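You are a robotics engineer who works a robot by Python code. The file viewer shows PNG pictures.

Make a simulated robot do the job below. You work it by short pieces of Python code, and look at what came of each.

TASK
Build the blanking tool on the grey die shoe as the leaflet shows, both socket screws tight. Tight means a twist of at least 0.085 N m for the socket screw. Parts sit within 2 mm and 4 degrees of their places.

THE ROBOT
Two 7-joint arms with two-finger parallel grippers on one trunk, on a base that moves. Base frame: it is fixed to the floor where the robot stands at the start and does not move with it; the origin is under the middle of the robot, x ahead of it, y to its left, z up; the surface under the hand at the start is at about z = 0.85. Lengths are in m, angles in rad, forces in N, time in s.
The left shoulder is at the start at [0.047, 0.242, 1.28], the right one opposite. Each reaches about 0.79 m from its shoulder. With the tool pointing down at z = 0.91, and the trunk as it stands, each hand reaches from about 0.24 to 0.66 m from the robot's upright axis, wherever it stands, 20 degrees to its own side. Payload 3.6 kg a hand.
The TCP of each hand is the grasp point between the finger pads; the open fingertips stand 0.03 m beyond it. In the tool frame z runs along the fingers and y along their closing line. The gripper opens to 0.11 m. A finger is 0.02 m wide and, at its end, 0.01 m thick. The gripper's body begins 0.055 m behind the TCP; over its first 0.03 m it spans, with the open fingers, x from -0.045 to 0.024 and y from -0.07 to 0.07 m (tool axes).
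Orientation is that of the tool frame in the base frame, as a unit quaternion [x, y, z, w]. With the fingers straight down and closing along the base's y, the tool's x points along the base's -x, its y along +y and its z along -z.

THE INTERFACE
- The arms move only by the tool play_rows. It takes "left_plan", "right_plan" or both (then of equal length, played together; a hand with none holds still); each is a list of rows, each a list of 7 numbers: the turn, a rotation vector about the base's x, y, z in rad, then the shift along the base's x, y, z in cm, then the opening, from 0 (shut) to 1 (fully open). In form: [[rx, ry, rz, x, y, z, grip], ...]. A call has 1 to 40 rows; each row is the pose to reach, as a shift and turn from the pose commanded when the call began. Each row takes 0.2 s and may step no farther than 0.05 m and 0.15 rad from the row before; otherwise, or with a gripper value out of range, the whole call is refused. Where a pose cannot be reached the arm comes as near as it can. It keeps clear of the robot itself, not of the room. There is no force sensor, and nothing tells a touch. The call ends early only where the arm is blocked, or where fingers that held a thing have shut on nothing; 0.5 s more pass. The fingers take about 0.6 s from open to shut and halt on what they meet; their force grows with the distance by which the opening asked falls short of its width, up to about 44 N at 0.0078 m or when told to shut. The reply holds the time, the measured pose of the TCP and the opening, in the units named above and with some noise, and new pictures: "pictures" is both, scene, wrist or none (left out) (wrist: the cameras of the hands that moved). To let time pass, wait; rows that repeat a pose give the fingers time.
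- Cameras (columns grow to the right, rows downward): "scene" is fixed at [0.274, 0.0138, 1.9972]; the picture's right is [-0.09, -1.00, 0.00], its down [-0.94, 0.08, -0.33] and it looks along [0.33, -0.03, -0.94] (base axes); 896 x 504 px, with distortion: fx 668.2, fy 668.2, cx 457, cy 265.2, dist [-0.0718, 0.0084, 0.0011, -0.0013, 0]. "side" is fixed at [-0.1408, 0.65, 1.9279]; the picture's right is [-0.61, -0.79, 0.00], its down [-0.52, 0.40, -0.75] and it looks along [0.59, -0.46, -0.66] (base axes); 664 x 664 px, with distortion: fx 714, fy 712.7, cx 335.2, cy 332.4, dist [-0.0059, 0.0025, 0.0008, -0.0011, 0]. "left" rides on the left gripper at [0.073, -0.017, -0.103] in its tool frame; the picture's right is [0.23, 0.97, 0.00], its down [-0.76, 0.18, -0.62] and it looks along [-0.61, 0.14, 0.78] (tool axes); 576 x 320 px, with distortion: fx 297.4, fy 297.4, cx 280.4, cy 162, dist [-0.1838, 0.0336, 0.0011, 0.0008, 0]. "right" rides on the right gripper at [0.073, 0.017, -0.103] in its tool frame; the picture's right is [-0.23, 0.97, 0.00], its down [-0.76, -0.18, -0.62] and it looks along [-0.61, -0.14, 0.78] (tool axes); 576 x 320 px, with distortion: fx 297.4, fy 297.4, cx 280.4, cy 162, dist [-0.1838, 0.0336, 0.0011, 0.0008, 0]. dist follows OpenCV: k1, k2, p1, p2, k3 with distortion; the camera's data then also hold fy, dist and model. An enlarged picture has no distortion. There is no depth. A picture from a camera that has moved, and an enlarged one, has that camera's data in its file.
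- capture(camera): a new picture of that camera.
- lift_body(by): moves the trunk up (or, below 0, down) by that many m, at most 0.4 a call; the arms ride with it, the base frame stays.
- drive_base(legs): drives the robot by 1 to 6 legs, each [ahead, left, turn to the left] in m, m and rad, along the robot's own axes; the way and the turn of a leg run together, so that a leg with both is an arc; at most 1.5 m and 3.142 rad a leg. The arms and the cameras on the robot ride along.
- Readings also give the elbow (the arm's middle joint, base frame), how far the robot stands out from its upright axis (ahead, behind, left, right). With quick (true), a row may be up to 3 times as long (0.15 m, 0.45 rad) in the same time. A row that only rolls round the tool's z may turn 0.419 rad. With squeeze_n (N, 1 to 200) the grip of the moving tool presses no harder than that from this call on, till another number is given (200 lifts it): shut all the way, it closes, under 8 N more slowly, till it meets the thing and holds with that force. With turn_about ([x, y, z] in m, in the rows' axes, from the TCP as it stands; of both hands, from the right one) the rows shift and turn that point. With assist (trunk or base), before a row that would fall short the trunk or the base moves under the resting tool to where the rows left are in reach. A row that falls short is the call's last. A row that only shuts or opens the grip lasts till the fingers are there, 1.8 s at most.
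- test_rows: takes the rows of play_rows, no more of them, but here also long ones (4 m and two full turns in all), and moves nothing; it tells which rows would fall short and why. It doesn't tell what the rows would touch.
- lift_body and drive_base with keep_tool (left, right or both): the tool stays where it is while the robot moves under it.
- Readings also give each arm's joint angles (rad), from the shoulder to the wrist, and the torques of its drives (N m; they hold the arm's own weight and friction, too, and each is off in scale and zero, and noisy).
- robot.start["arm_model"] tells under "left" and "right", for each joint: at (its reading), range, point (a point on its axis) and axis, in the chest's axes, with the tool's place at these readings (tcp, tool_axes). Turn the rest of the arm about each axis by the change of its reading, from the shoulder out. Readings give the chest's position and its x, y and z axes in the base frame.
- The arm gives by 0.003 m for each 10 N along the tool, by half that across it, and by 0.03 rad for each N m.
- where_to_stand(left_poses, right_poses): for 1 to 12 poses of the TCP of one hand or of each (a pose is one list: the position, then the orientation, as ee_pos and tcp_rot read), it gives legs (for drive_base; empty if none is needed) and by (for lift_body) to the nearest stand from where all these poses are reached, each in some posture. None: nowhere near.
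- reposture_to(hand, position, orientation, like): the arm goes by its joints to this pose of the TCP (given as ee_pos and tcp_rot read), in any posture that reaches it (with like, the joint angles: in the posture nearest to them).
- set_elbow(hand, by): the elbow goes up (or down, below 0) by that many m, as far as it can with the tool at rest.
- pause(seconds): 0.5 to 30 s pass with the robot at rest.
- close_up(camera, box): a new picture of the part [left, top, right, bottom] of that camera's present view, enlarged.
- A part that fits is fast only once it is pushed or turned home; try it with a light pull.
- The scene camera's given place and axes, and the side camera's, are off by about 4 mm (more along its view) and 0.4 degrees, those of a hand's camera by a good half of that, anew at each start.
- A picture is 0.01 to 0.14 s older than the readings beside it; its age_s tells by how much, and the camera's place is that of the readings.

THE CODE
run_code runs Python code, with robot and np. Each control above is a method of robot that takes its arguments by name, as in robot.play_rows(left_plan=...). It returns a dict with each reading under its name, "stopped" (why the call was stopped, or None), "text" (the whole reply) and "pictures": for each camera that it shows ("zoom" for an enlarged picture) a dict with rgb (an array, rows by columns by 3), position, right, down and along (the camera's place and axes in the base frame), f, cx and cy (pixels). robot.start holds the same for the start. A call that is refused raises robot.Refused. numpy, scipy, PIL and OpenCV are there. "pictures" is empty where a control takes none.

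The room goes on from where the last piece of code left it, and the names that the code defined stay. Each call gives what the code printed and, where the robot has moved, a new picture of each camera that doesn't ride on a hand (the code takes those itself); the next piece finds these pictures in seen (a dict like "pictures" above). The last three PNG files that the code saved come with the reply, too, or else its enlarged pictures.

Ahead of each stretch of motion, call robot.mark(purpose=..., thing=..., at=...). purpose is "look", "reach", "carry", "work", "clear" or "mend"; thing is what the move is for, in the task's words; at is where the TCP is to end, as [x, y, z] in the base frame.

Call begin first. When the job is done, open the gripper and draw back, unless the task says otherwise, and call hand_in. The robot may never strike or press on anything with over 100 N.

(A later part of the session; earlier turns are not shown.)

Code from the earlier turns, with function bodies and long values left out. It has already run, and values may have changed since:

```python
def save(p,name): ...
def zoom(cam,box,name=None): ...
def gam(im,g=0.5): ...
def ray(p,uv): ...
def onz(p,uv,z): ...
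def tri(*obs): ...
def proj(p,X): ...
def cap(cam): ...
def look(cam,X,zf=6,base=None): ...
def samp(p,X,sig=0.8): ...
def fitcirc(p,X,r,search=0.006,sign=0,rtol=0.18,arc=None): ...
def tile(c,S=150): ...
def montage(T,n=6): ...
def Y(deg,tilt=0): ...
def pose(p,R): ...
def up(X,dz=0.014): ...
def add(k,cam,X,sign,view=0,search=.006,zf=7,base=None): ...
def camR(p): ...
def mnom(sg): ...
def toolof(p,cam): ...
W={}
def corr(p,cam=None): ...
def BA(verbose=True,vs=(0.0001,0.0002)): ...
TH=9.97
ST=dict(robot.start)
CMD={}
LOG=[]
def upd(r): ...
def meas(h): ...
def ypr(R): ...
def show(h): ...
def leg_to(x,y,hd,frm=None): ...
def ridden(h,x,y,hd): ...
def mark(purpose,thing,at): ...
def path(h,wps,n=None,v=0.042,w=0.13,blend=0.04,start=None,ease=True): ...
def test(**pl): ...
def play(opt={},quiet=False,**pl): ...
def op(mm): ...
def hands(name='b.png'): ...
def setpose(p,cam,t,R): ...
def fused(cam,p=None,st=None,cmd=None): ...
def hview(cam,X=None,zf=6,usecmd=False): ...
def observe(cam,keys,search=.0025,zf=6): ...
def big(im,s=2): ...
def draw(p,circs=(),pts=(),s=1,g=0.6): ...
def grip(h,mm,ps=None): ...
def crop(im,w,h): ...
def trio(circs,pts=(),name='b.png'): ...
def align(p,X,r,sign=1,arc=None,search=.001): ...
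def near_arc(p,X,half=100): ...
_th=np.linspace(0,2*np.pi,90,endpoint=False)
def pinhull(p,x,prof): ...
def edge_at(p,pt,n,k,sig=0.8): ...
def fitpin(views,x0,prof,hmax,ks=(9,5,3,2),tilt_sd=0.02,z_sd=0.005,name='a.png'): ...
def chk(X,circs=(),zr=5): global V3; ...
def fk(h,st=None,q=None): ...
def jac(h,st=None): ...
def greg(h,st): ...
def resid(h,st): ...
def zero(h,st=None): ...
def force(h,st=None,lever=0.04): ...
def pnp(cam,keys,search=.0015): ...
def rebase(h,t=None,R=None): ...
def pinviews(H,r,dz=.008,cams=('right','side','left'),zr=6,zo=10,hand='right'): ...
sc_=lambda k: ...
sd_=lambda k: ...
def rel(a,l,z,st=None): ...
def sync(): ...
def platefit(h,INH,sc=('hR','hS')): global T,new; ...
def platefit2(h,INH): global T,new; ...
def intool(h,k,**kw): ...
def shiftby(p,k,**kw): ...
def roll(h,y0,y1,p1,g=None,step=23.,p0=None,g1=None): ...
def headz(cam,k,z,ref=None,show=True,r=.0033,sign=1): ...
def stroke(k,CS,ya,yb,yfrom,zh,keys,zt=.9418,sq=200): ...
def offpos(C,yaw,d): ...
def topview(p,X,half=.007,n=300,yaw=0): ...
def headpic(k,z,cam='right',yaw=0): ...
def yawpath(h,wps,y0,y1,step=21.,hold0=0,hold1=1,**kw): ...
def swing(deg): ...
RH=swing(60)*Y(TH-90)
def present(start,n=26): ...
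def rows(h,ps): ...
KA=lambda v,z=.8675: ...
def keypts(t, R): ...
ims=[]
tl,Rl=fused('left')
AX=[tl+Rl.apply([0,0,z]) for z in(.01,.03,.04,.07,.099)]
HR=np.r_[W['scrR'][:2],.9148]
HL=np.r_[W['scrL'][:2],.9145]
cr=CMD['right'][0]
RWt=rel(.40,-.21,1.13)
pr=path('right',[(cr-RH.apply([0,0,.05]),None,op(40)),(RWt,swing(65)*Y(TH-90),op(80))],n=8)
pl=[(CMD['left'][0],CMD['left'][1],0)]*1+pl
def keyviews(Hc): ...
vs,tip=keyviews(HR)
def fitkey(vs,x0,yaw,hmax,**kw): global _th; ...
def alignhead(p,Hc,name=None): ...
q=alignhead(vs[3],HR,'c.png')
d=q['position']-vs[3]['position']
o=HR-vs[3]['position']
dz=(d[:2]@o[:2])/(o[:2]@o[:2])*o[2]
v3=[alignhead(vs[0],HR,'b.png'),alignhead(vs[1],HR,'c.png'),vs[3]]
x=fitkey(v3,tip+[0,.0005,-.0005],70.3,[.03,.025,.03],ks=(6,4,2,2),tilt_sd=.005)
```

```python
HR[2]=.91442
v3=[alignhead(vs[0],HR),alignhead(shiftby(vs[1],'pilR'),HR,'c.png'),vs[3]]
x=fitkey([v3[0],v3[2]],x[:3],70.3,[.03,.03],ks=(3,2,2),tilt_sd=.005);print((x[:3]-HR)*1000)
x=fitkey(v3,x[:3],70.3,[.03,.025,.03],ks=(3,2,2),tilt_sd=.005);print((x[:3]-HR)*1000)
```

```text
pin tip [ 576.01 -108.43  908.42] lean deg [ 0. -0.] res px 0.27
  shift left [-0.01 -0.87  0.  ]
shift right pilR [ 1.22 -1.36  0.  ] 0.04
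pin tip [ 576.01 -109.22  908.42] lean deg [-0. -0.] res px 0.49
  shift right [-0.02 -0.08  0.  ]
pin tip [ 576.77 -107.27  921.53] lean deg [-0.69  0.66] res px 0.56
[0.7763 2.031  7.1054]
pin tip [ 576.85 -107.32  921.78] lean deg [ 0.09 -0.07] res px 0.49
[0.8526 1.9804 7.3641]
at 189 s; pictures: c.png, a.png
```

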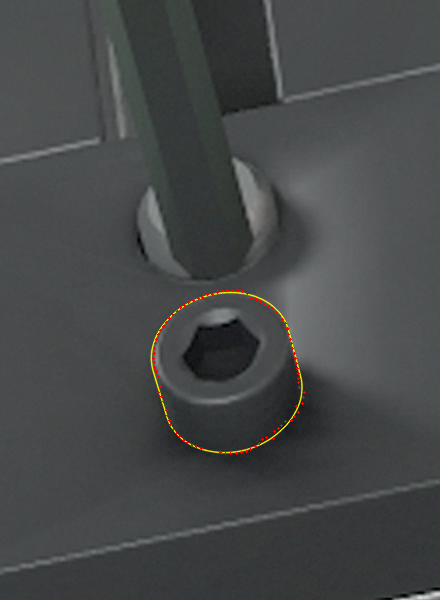

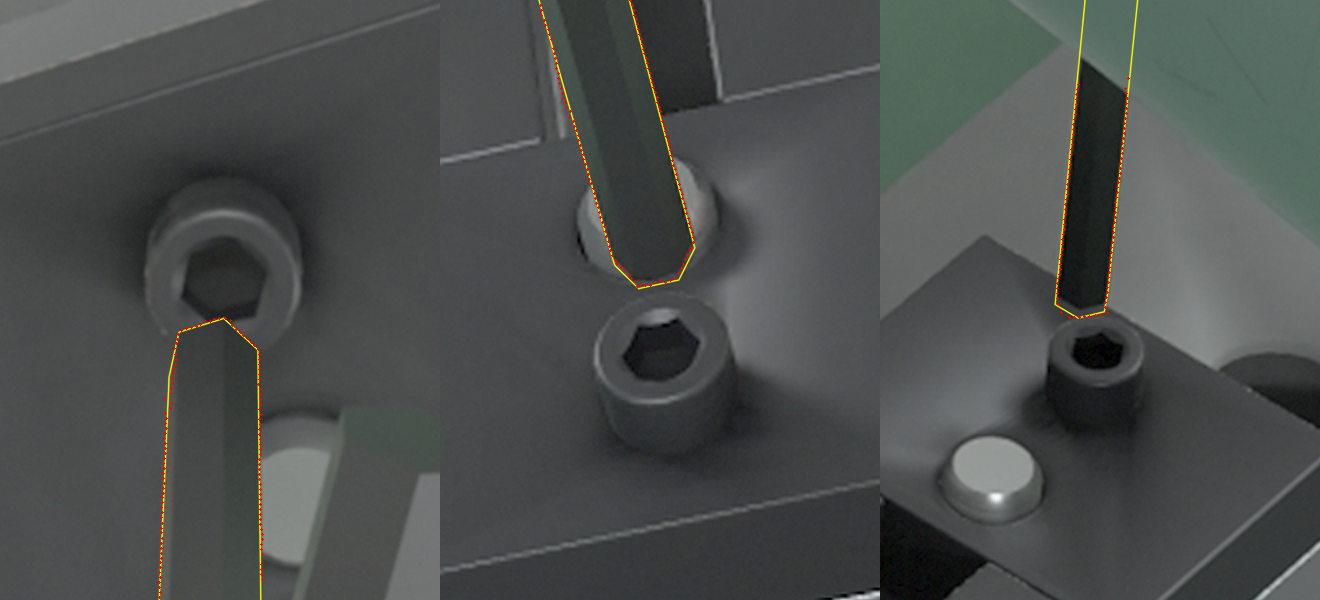

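```python
KT=camR(v3[0]).T@(x[:3]-v3[0]['position'])   # key tip in the left camera's frame
c=CMD['left'][0]+[-.0008,-.0018,-.0054]
play(left=path('left',[(c,None,None,.004)]));zero('left')
def keyoff(Hc,k,yaw,side=True):
    vs=[hview(c_,Hc+[0,0,.004],6 if c_=='left' else 10) for c_ in('left','right','side')]
    a=alignhead(vs[0],Hc,'c.png');tip=a['position']+camR(a)@KT;print('tip by left camera',((tip-Hc)*1000).round(2))
    v3=[a,shiftby(vs[1],'pilR')]+([vs[2]] if side else [])
    x=fitkey(v3,tip,yaw,[.03,.025,.03],ks=(5,3,2,2),tilt_sd=.002,z_sd=.001);print('tip by all',((x[:3]-Hc)*1000).round(2));return x[:3]-Hc
e=keyoff(HR,'R',70.3)
```

```text
{"left joints allow a turn about the tool's z of": [6.283, -0.698]}
left t=189.8 read [ 575.2 -111.8 1016.3] cam [ 575.49 -110.52 1015.6 ] [70.3  -0.25 -0.05] cmd [ 575.19 -111.1  1015.4 ] [70.  0.  0.] open 0.004 
   q [1.822, 0.126, -1.998, 1.765, 2.053, -1.353, 3.016] tau [12.23, 1.58, 6.57, -0.14, -0.05, 0.01, 0.04]
pin tip [ 575.8  -109.74  908.42] lean deg [ 0. -0.] res px 0.28
  shift left [0.19 0.44 0.  ]
tip by left camera [0.14 0.45 1.37]
shift right pilR [ 1.19 -1.41  0.  ] 0.034
pin tip [ 576.1  -109.54  917.44] lean deg [-0.   -0.19] res px 0.46
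tip by all [ 0.11 -0.24  3.02]
at 190 s; pictures: scene, side, c.png, a.png
```

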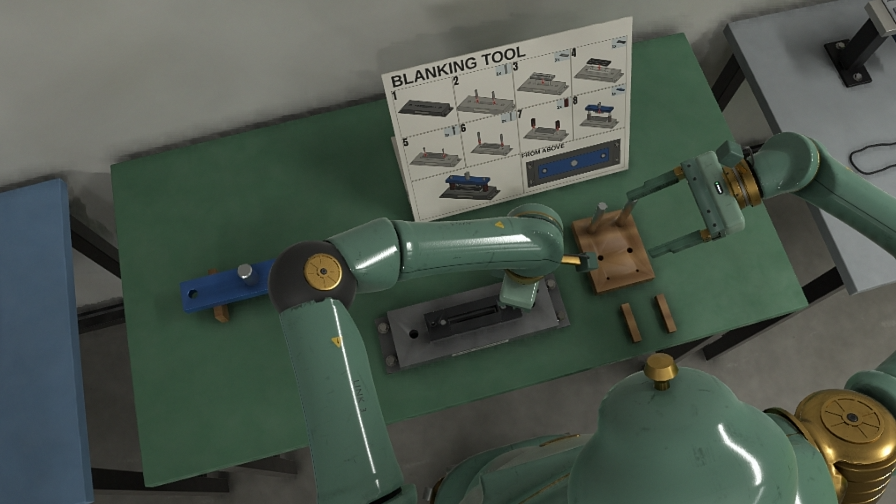

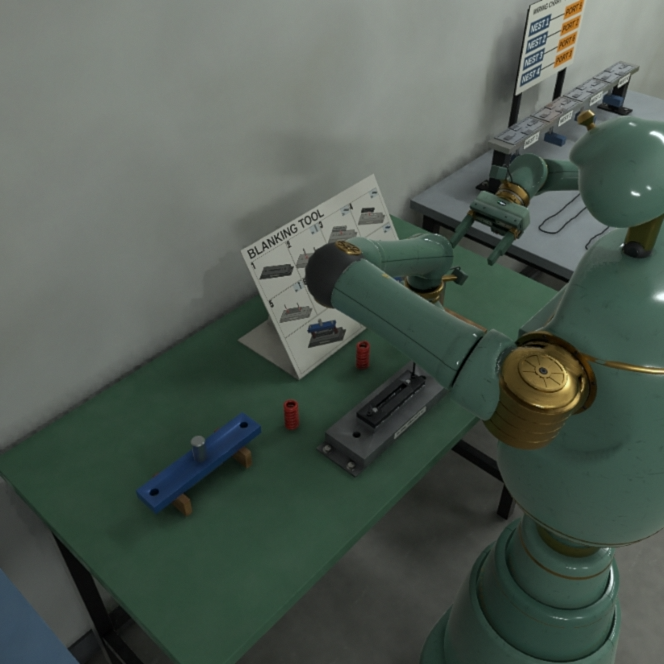

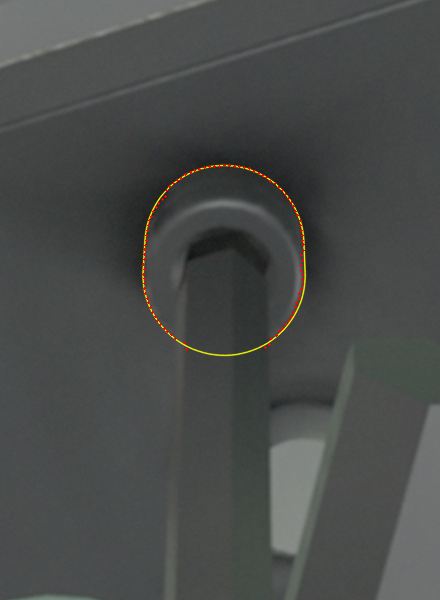

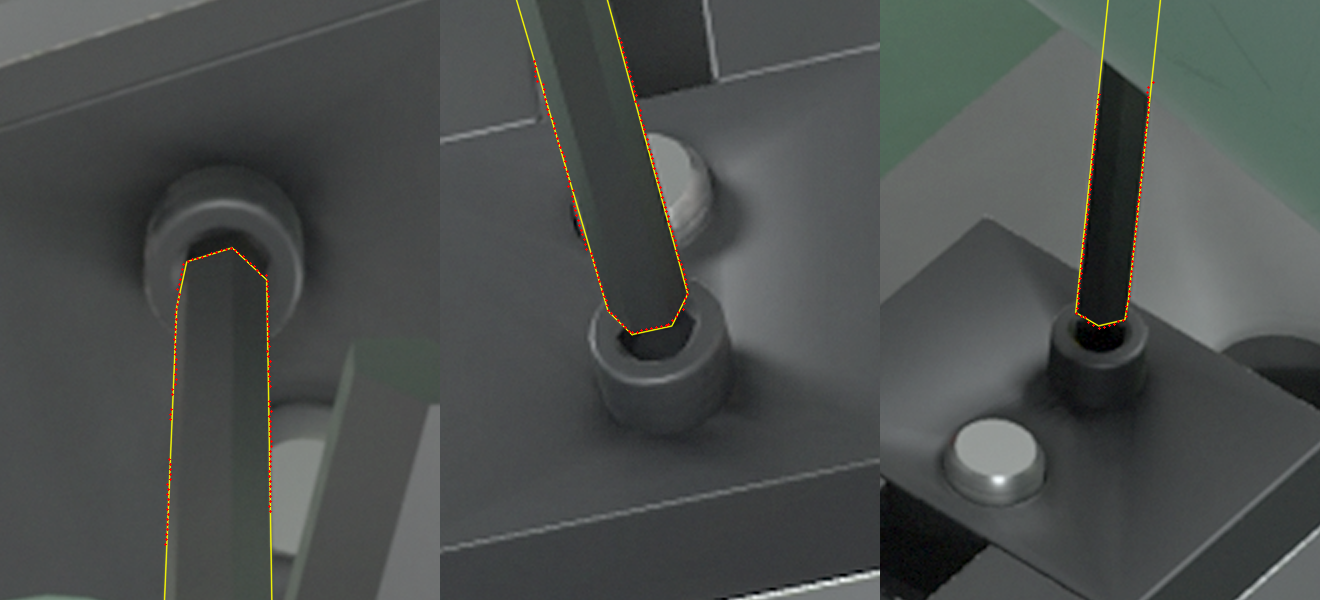

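```python
c=CMD['left'][0]+[-.0001,.0002,-.0075];mark('work','socket screw',c)
play(left=path('left',[(c,None,None,.003)]));force('left')
def keypic(Hc,name='b.png'):
    vs=[hview(c_,Hc+[0,0,.002],6 if c_=='left' else 10) for c_ in('left','right','side')]
    im=np.hstack([crop(draw(v,s=2,g=.5),400,360) for v in vs])
    if name: save(im,name)
    return vs,im
vs,im=keypic(HR)
```

```text
{"left joints allow a turn about the tool's z of": [6.283, -0.524]}
left t=190.9 read [ 576.1 -110.3 1010.1] cam [ 576.46 -110.08 1010.75] [70.09  0.19 -0.02] cmd [ 575.09 -110.9  1007.9 ] [70.  0.  0.] open 0.004 
   q [1.808, 0.129, -2.004, 1.759, 2.042, -1.344, 3.007] tau [12.33, 1.42, 6.09, -0.42, -0.11, -0.38, 0.0]
  force on left [-0.5 -0.9 -0. ] moment [-0.23 -0.11  0.04]
at 191 s; pictures: scene, side, b.png
```

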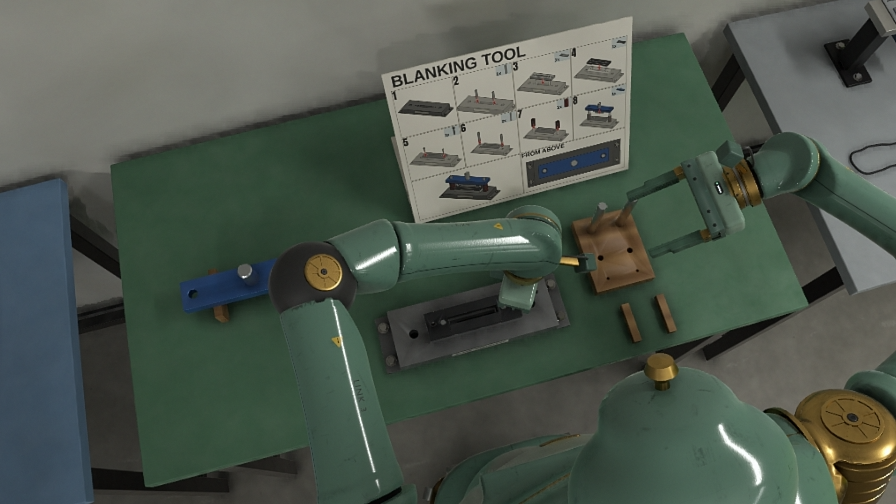

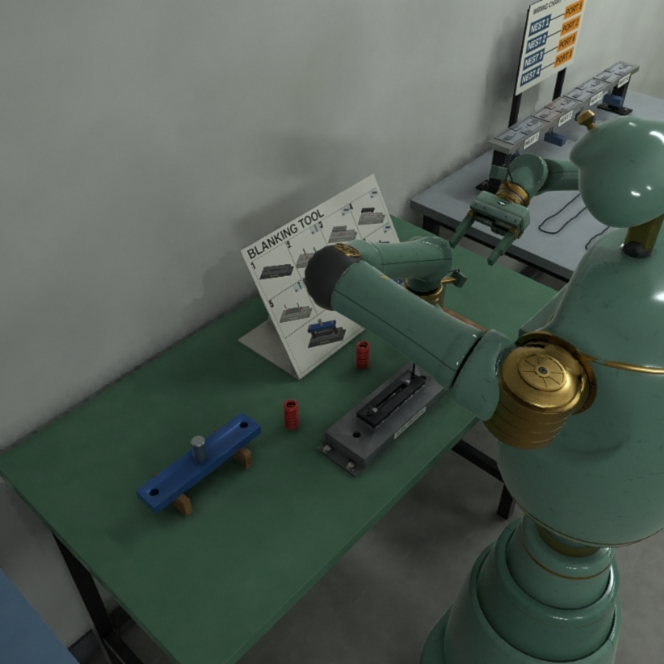

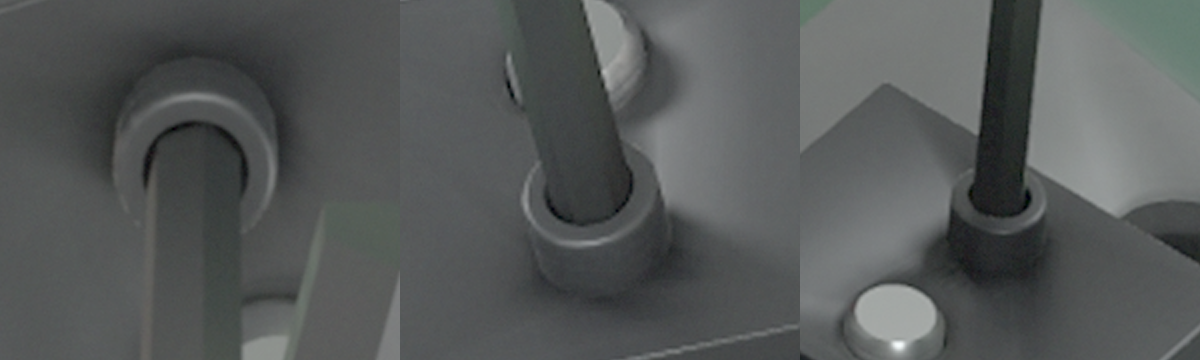

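```python
t7=np.array([s['left_joint torques'][6] for s in LOG if s['left_opening']>.07]);T0=t7.mean();print('zero',T0,t7.std(),len(t7))
def headside(k,z):
    Hc=np.r_[W['scr'+k][:2],z];p=hview('side',Hc,12);th=near_arc(p,Hc,70)
    x=fitpin([p],Hc-[0,0,.006],[(0,.0048),(.0003,.005),(.0056,.005),(.006,.0046)],[.0055],ks=(4,3,2),tilt_sd=.0001,z_sd=.00001,name=None)
    d=Hc-x[:3];o=Hc-p['position'];z=z+(d[:2]@o[:2])/(o[:2]@o[:2])*o[2];print('  head z by side',round(z*1000,2));return z
CK=CMD['left'][0]+[0,0,-.0008];ims=[im];YK=70
def kturn(to,step=20):
    global YK,CK
    CK=CK+[0,0,-.001*(YK-to)/360];play(left=roll('left',YK,to,CK,step=step),quiet=True);YK=to;show('left');tq=T0-ST['left_joint torques'][6];print('  twist',round(tq,3));return tq
headside('R',.9144)
tq=kturn(60);force('left');ims.append(keypic(HR,None)[1])
if tq<.25: tq=kturn(40);force('left');ims.append(keypic(HR,None)[1])
save(np.vstack(ims),'a.png');hands()
```

```text
zero 0.027464788732394368 0.040445348619530606 71
pin tip [ 575.36 -108.16  908.4 ] lean deg [-0. -0.] res px 0.49
  head z by side 913.17
{"left joints allow a turn about the tool's z of": [6.283, -0.698]}
left t=191.5 read [ 576.3 -109.8 1009.9] cam [ 577.55 -109.06 1011.81] [60.23  0.38  0.33] cmd [ 575.09 -110.9  1007.07] [60.  0.  0.] open 0.004 
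   q [1.782, 0.138, -1.979, 1.749, 2.042, -1.377, 2.834] tau [13.15, 1.88, 5.65, -0.65, -0.33, -0.19, 0.06]
  twist -0.033
  force on left [-1.7 -1.3  1.2] moment [ 0.07 -0.07 -0.03]
{"left joints allow a turn about the tool's z of": [6.109, -1.047]}
left t=192.2 read [ 575.8 -109.8 1009.8] cam [ 575.73 -109.84 1009.89] [40.29  0.3   0.24] cmd [ 575.09 -110.9  1007.02] [40.  0.  0.] open 0.004 
   q [1.745, 0.15, -1.937, 1.749, 2.028, -1.431, 2.515] tau [12.34, 0.51, 6.35, -1.41, -0.84, -0.32, -0.21]
  twist 0.237
  force on left [-4.7  1.5  3.1] moment [-0.38 -0.28  0.25]
at 192 s; pictures: scene, side, a.png, b.png
```

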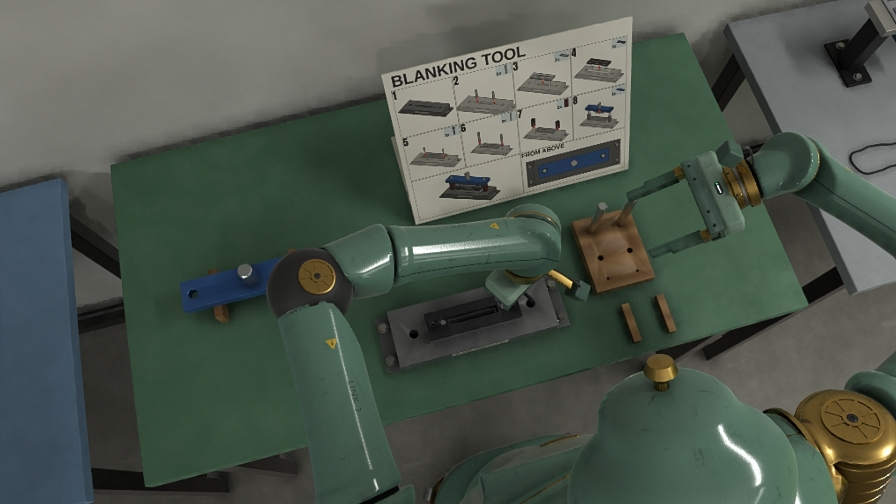

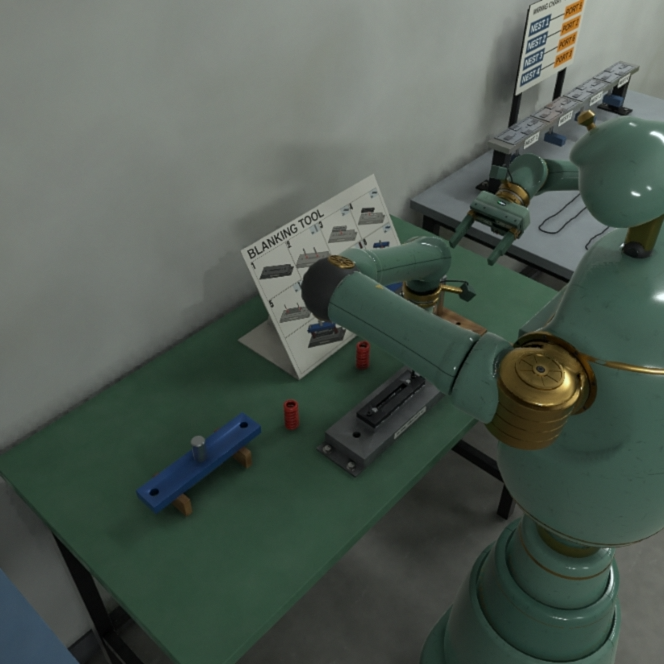

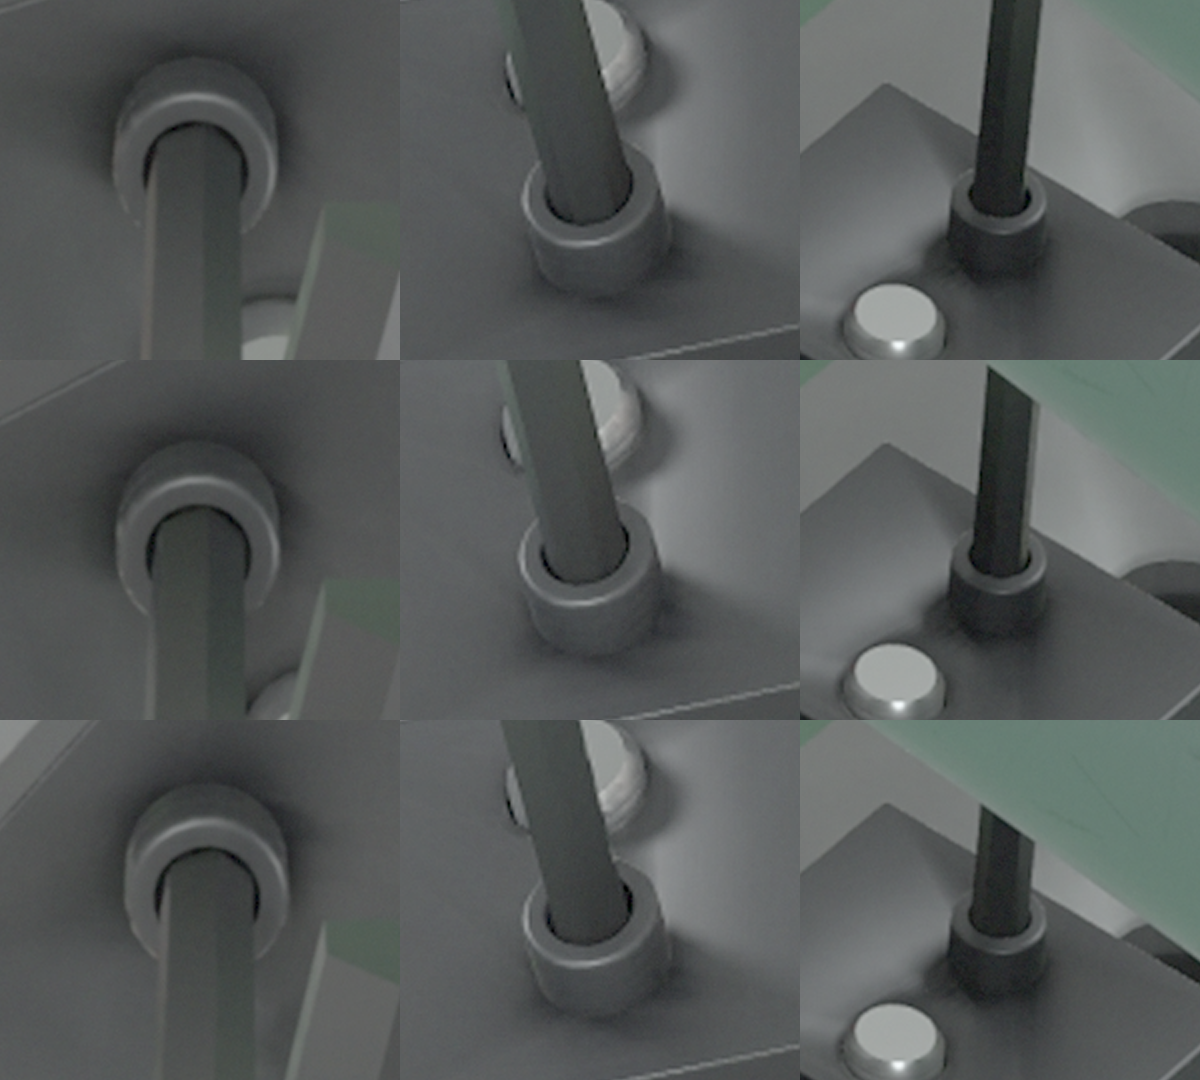

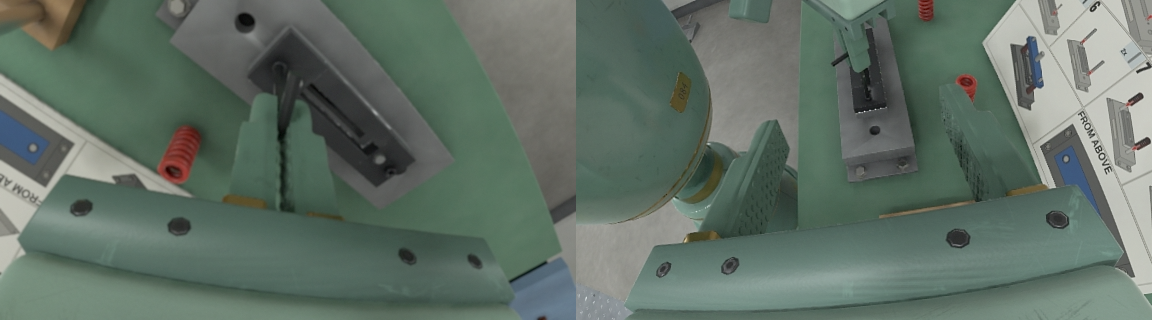

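```python
p=zoom('scene',[460.5,183.5,478.5,193.6]);save(big(gam(p['rgb'],.7),1.5),'a.png');print(p['f'])
p=zoom('scene',[536,123,557,134.8]);save(big(gam(p['rgb'],.6),1.5),'b.png')
p=zoom('right',[470,20,576,100]);save(big(gam(p['rgb'],.8),2),'c.png')
```

```text
9663.4
at 192 s; pictures: a.png, b.png, c.png
```

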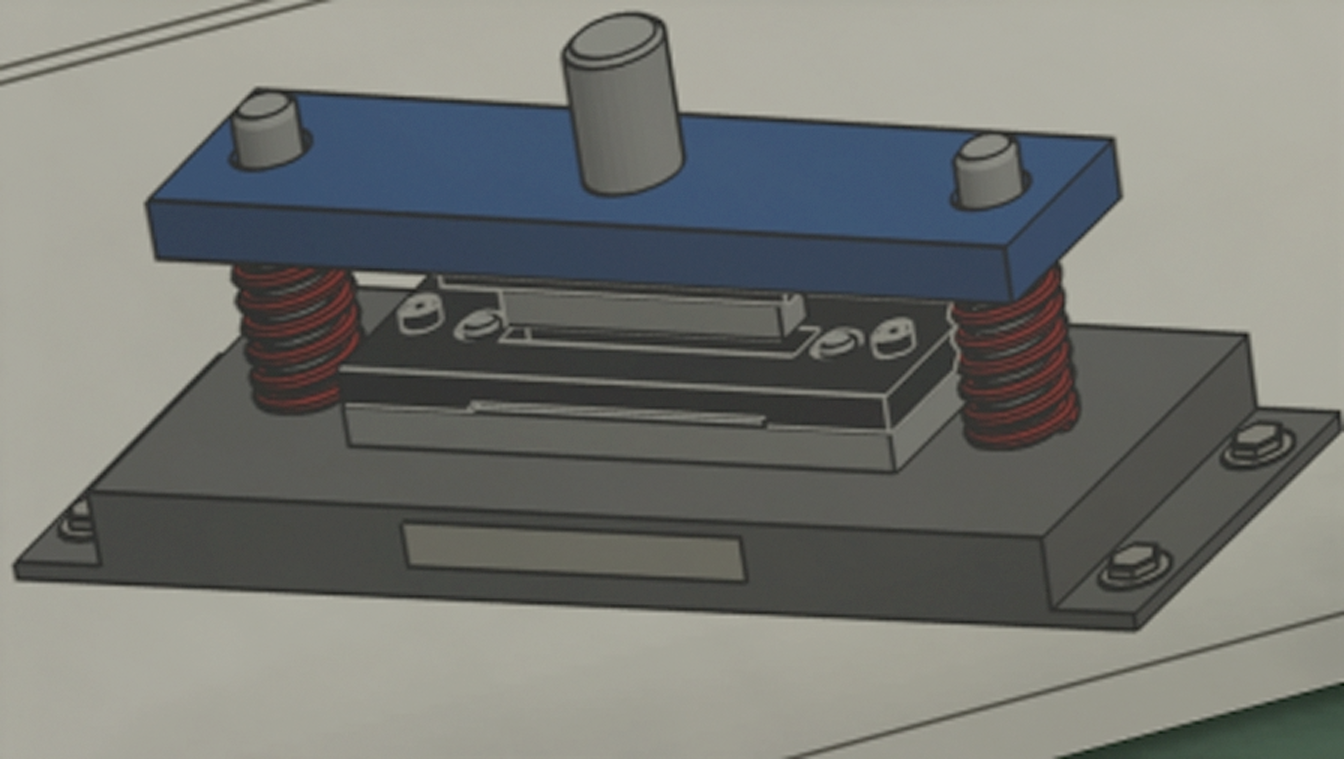

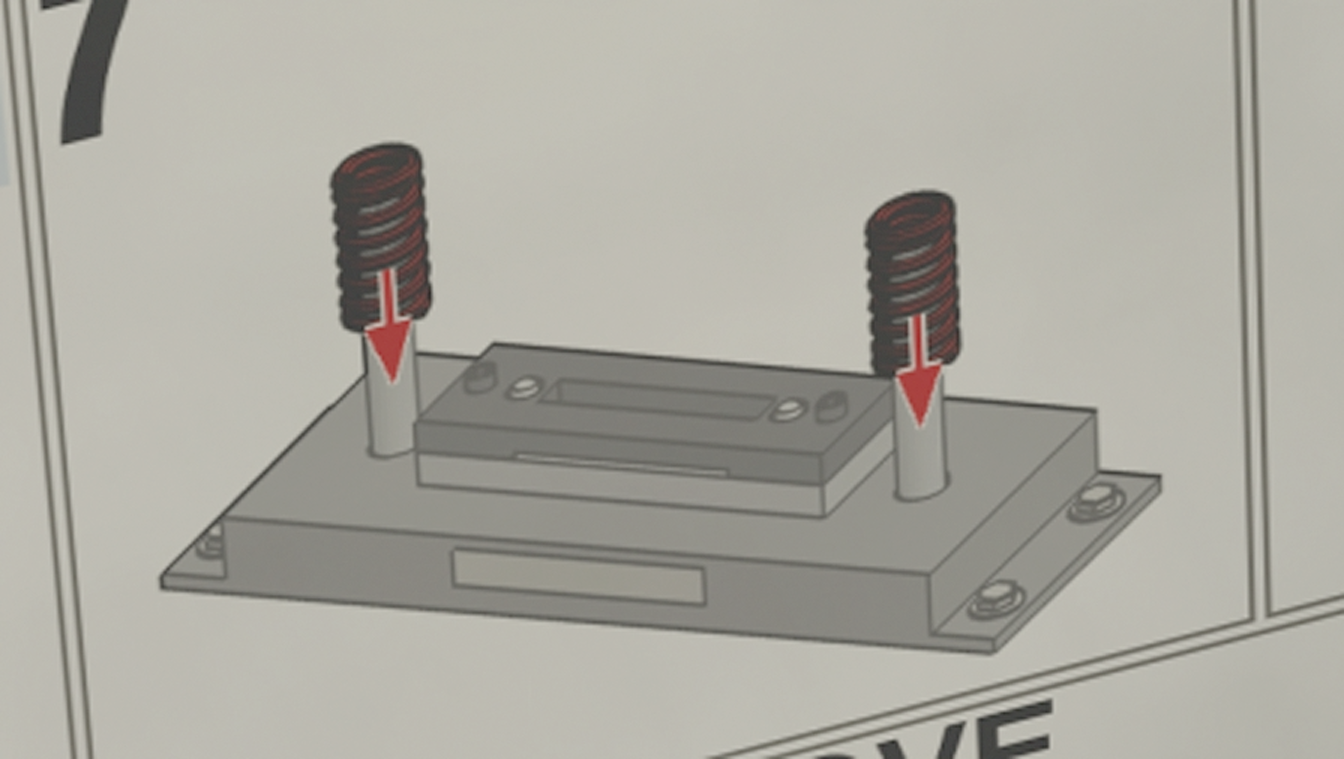

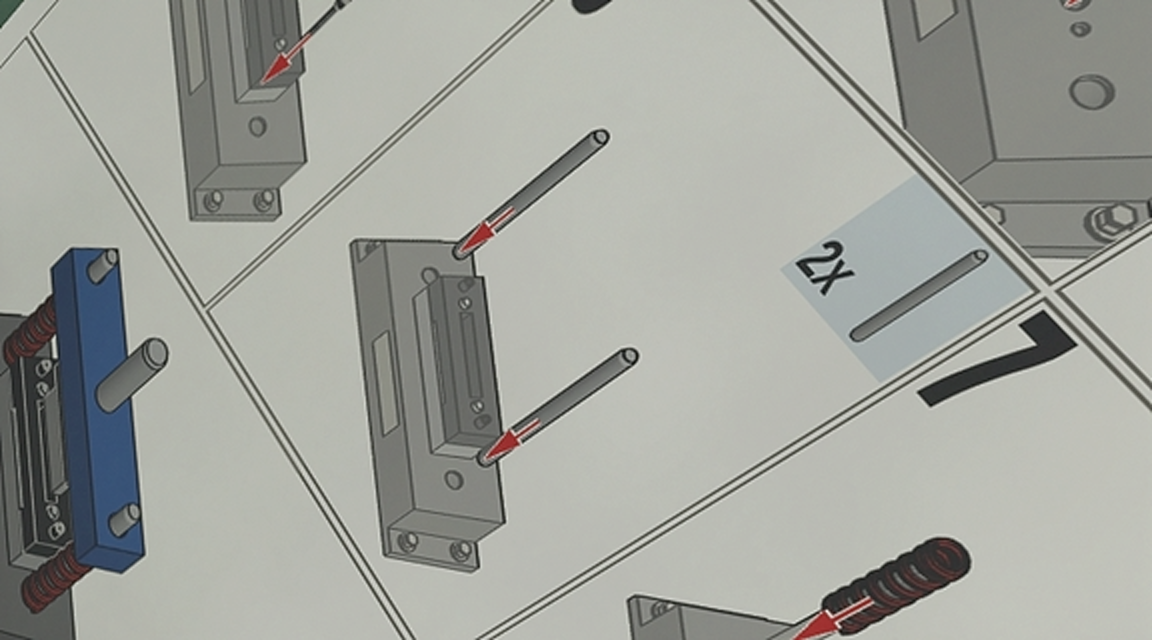

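```python
def hold(n=2):
    v=[T0-upd(robot.pause(seconds=.5))['left_joint torques'][6] for i in range(n)];print('twist',np.round(v,3));return v
hold(2);show('left')
```

```text
twist [0.177 0.107]
left t=193.2 read [ 575.9 -110.  1009.8] cam [ 576.34 -110.48 1009.39] [39.89  0.33  0.39] cmd [ 575.09 -110.9  1007.02] [40.  0.  0.] open 0.004 
   q [1.745, 0.15, -1.937, 1.747, 2.03, -1.433, 2.508] tau [12.53, 1.19, 6.55, -1.41, -0.72, -0.2, -0.08]
at 193 s; pictures: scene, side
```

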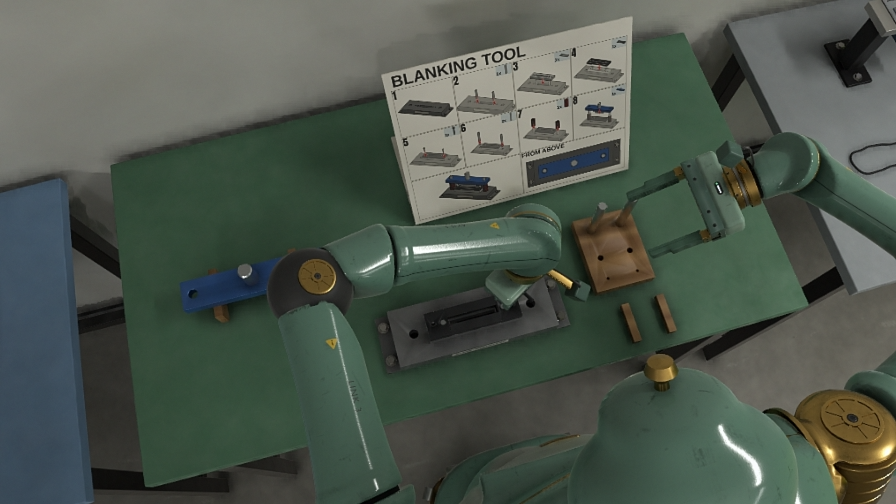

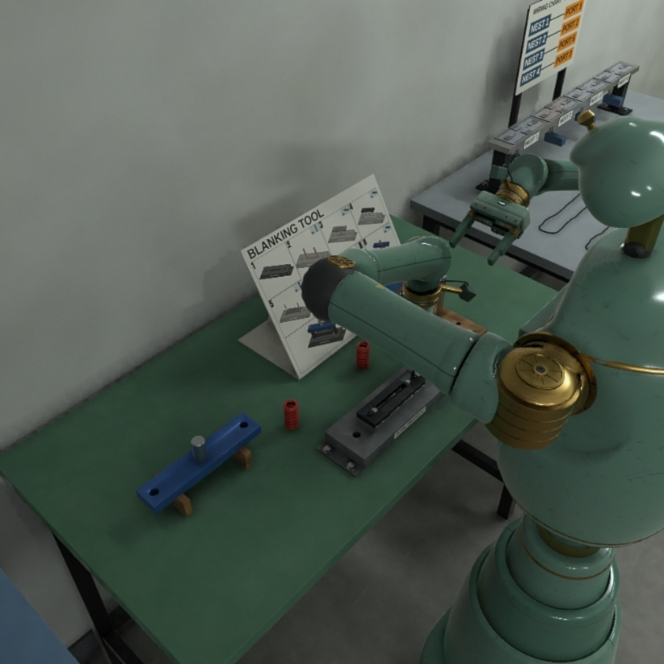

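```python
tq=kturn(35);hold(1);show('left')
ims=[ims[-1],keypic(HR,None)[1]];save(np.vstack(ims),'a.png')
```

```text
{"left joints allow a turn about the tool's z of": [5.934, -1.222]}
left t=193.6 read [ 575.4 -109.5 1009.8] cam [ 576.77 -108.98 1010.39] [35.56  0.28  0.16] cmd [ 575.09 -110.9  1007.  ] [35.  0.  0.] open 0.004 
   q [1.737, 0.159, -1.927, 1.756, 2.019, -1.442, 2.438] tau [12.78, 2.03, 6.13, -1.13, -0.69, -0.67, -0.31]
  twist 0.337
twist [0.187]
left t=194.1 read [ 575.4 -109.5 1009.8] cam [ 576.81 -108.93 1010.38] [35.5   0.29  0.17] cmd [ 575.09 -110.9  1007.  ] [35.  0.  0.] open 0.004 
   q [1.737, 0.159, -1.927, 1.754, 2.019, -1.442, 2.436] tau [13.16, 1.46, 5.95, -1.02, -0.7, -0.54, -0.16]
at 194 s; pictures: scene, side, a.png
```

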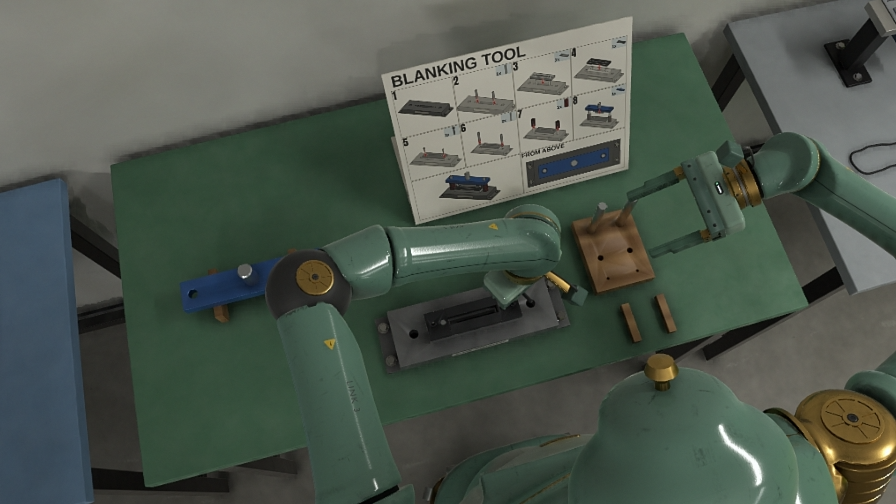

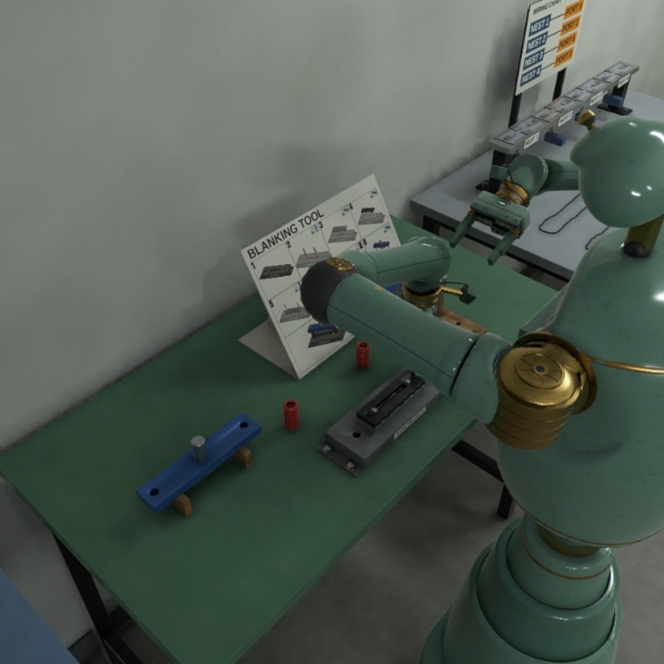

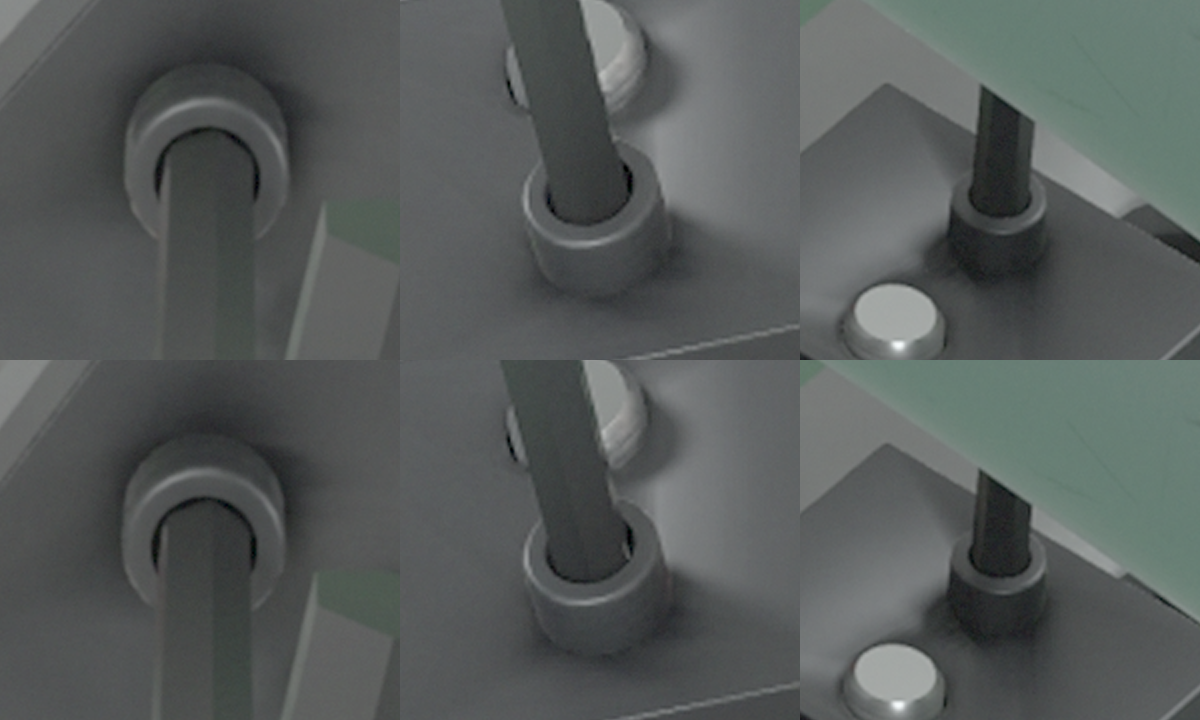

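```python
c=CMD['left'][0].copy();HL[2]=.91445;hv=np.array([.57509,-.1109,1.0154])+(HL-HR)+[0,0,.003]
mark('carry','hex key',hv-[0,0,.009])
ps=[(c+[0,0,.001],Y(36.5),0)];ps+=path('left',[(c+[0,0,.012],None,None,.008),(c+[0,0,.035],),(hv+[0,0,.017],Y(29.5)),(hv,None,None,.012)],start=ps[0][:2],v=.03)
play(left=ps);zero('left')
vs=[hview(c_,HL+[0,0,.005],6 if c_=='left' else 10) for c_ in('left','right','side')];tip=vs[0]['position']+camR(vs[0])@KT
save(np.hstack([crop(draw(v,[(HL,.0033)],pts=[tip],s=2,g=.5),440,600) for v in vs]),'b.png')
save(np.hstack([topview(hview(cam,HR,12 if cam=='scene' else 7),HR,n=330) for cam in('scene','right')]),'c.png')
T=[];headz('side','R',.9144);headz('right','R',.9144,'pilR')
```

```text
{"left joints allow a turn about the tool's z of": [5.76, -0.873]}
left t=196.6 read [ 551.1   26.4 1020.6] cam [ 552.12   26.03 1022.62] [29.72  0.03  0.21] cmd [ 551.4    24.94 1018.43] [29.5  0.   0. ] open 0.004 
   q [1.773, 0.6, -1.951, 2.047, 1.955, -1.489, 2.211] tau [11.27, -0.23, 6.41, 0.65, 0.0, 0.11, 0.07]
  head R by side z 917.08 gap 3.58 side [-0.66 -0.62] dia 6.39
shift right pilR [ 0.47 -1.02  0.  ] 0.043
  head R by right z 913.42 gap -0.07 side [-0.71 -0.21] dia 6.56
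at 197 s; pictures: scene, side, b.png, c.png
```

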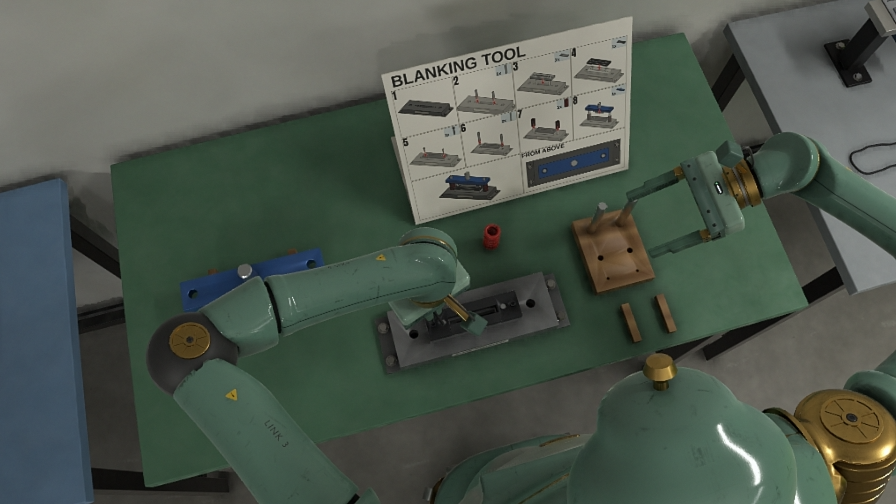

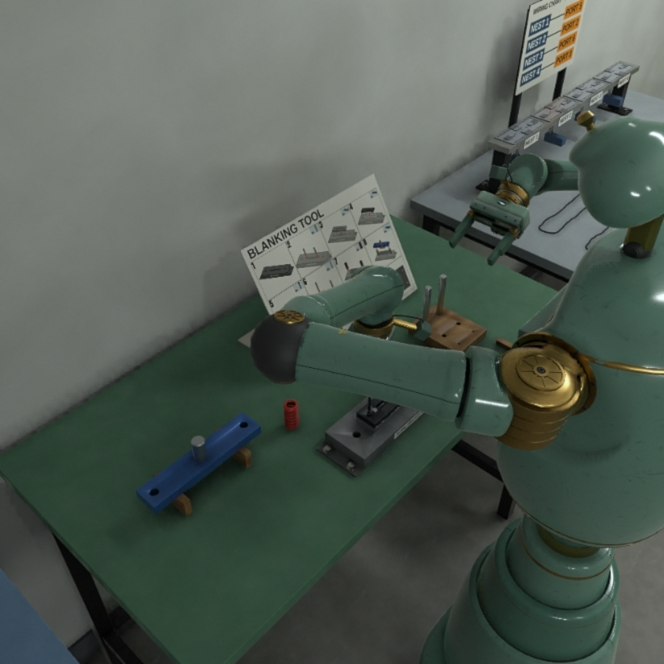

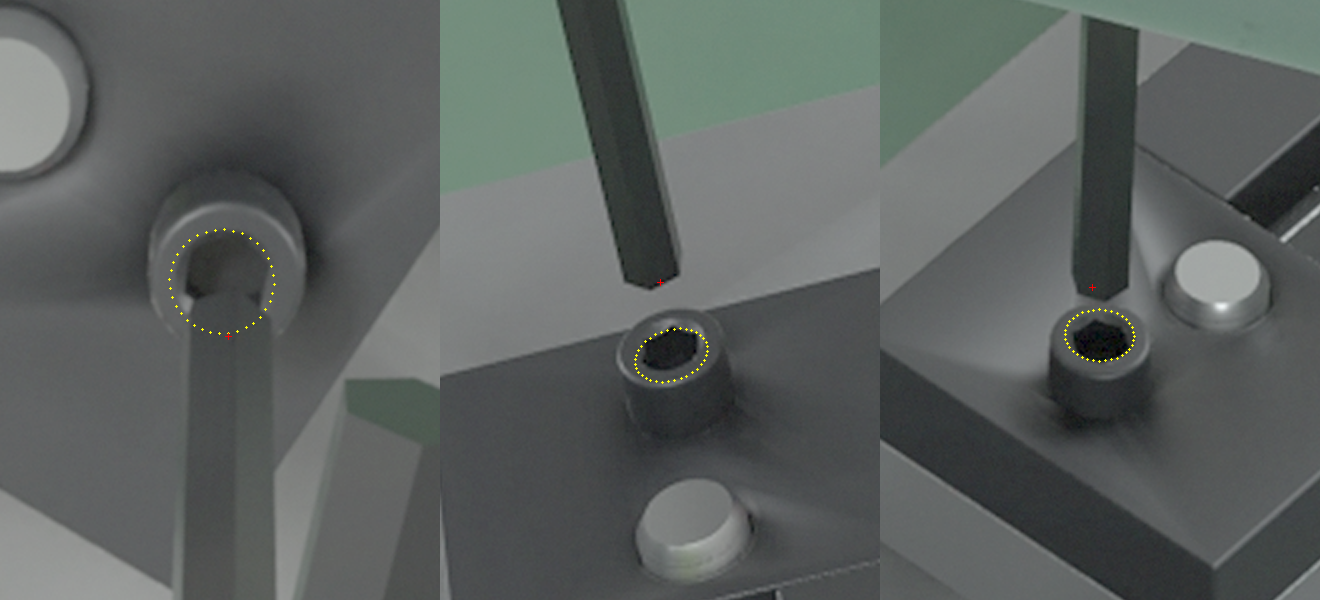

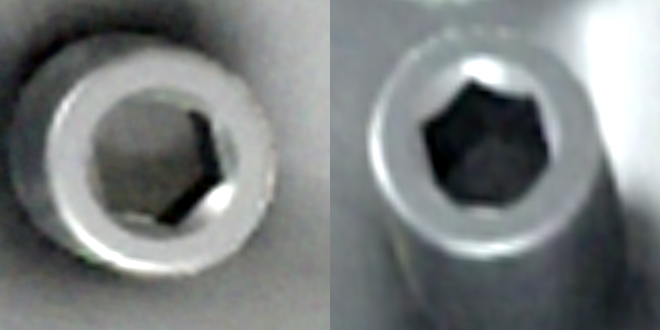

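```python
def pshift(p,uv,X): q=dict(p);q['position']=p['position']+X-onz(p,uv,X[2]);return q
a=alignhead(pshift(vs[0],((228+356)/2,(277+20)/2),HL),HL,'b.png');b=alignhead(pshift(vs[1],((230+356)/2,(348+20)/2),HL),HL,'c.png');RSH=b['position']-vs[1]['position'];RB=b
v3=[a,b,vs[2]]
X0,e=tri((a,((230+356)/2,(330+20)/2)),(b,((211+356)/2,(270+20)/2)),(vs[2],((220+444)/2,(280+364)/2)));print(X0,e)
x=fitkey(v3,X0,29.7,[.03,.03,.03],ks=(4,3,2,2),tilt_sd=.01);print((x[:3]-HL)*1000)
```

```text
pin tip [552.55  26.57 908.45] lean deg [-0. -0.] res px 0.25
  shift left [-0.25 -0.03  0.  ]
pin tip [552.11  26.96 908.45] lean deg [ 0. -0.] res px 0.26
  shift right [ 0.2  -0.42  0.  ]
[0.5523 0.0268 0.9223] [np.float64(0.09), np.float64(0.05), np.float64(0.09)]
pin tip [552.52  26.74 922.59] lean deg [ 0.47 -0.02] res px 0.24
[0.2111 0.1918 8.1435]
at 197 s; pictures: b.png, c.png, a.png
```

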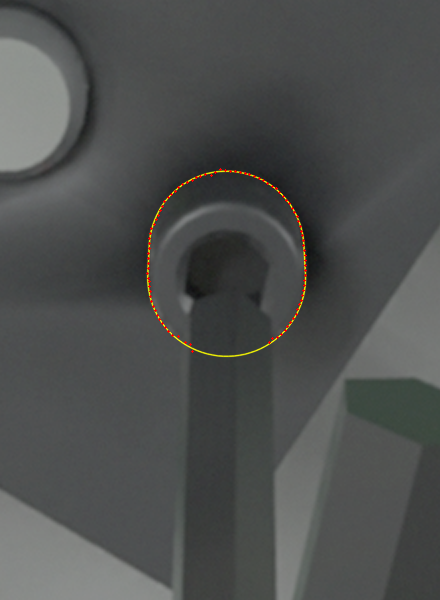

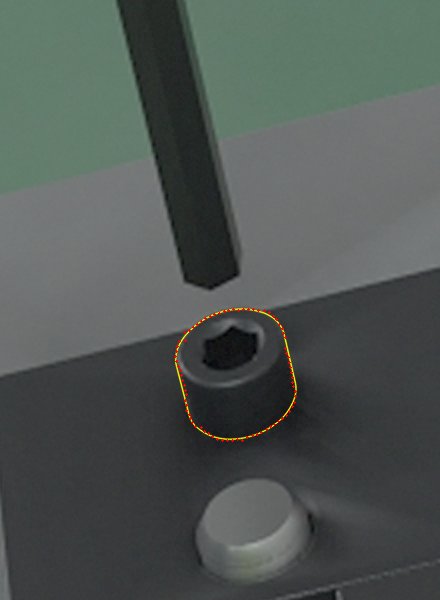

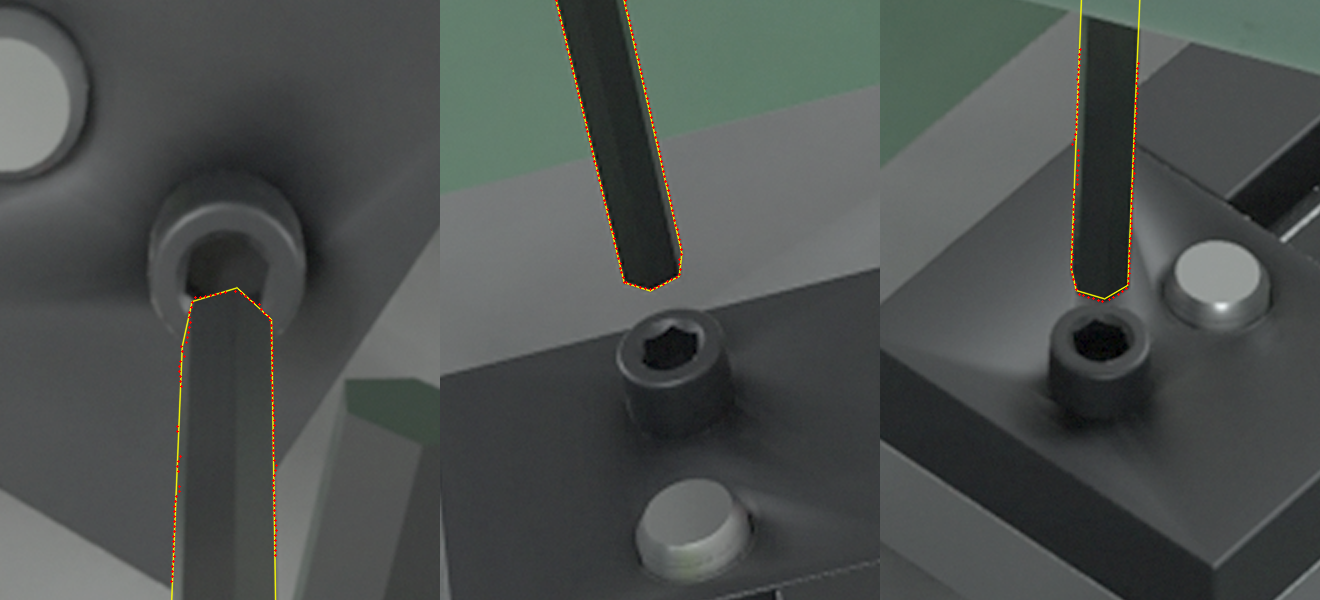

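```python
KT=camR(v3[0]).T@(x[:3]-v3[0]['position']);zs=fused('left')[0][2]
c=CMD['left'][0]+[-.0002,-.0002,-.0127];mark('work','socket screw',c)
play(left=path('left',[(c,None,None,.004)]));force('left');print('went down',zs-fused('left')[0][2])
vs,im=keypic(HL)
```

```text
{"left joints allow a turn about the tool's z of": [5.411, -0.873]}
left t=197.7 read [ 550.9   25.6 1013.6] cam [ 553.04   24.78 1013.71] [29.6   0.06  0.26] cmd [ 551.2    24.74 1005.73] [29.5  0.   0. ] open 0.004 
   q [1.752, 0.593, -1.957, 2.035, 1.934, -1.478, 2.21] tau [6.91, 0.1, 2.41, 0.24, -0.34, 0.01, 0.04]
  force on left [-1.1 -0.8 14.6] moment [0.1  0.08 0.03]
went down 0.007957770710513845
at 198 s; pictures: scene, side, b.png
```

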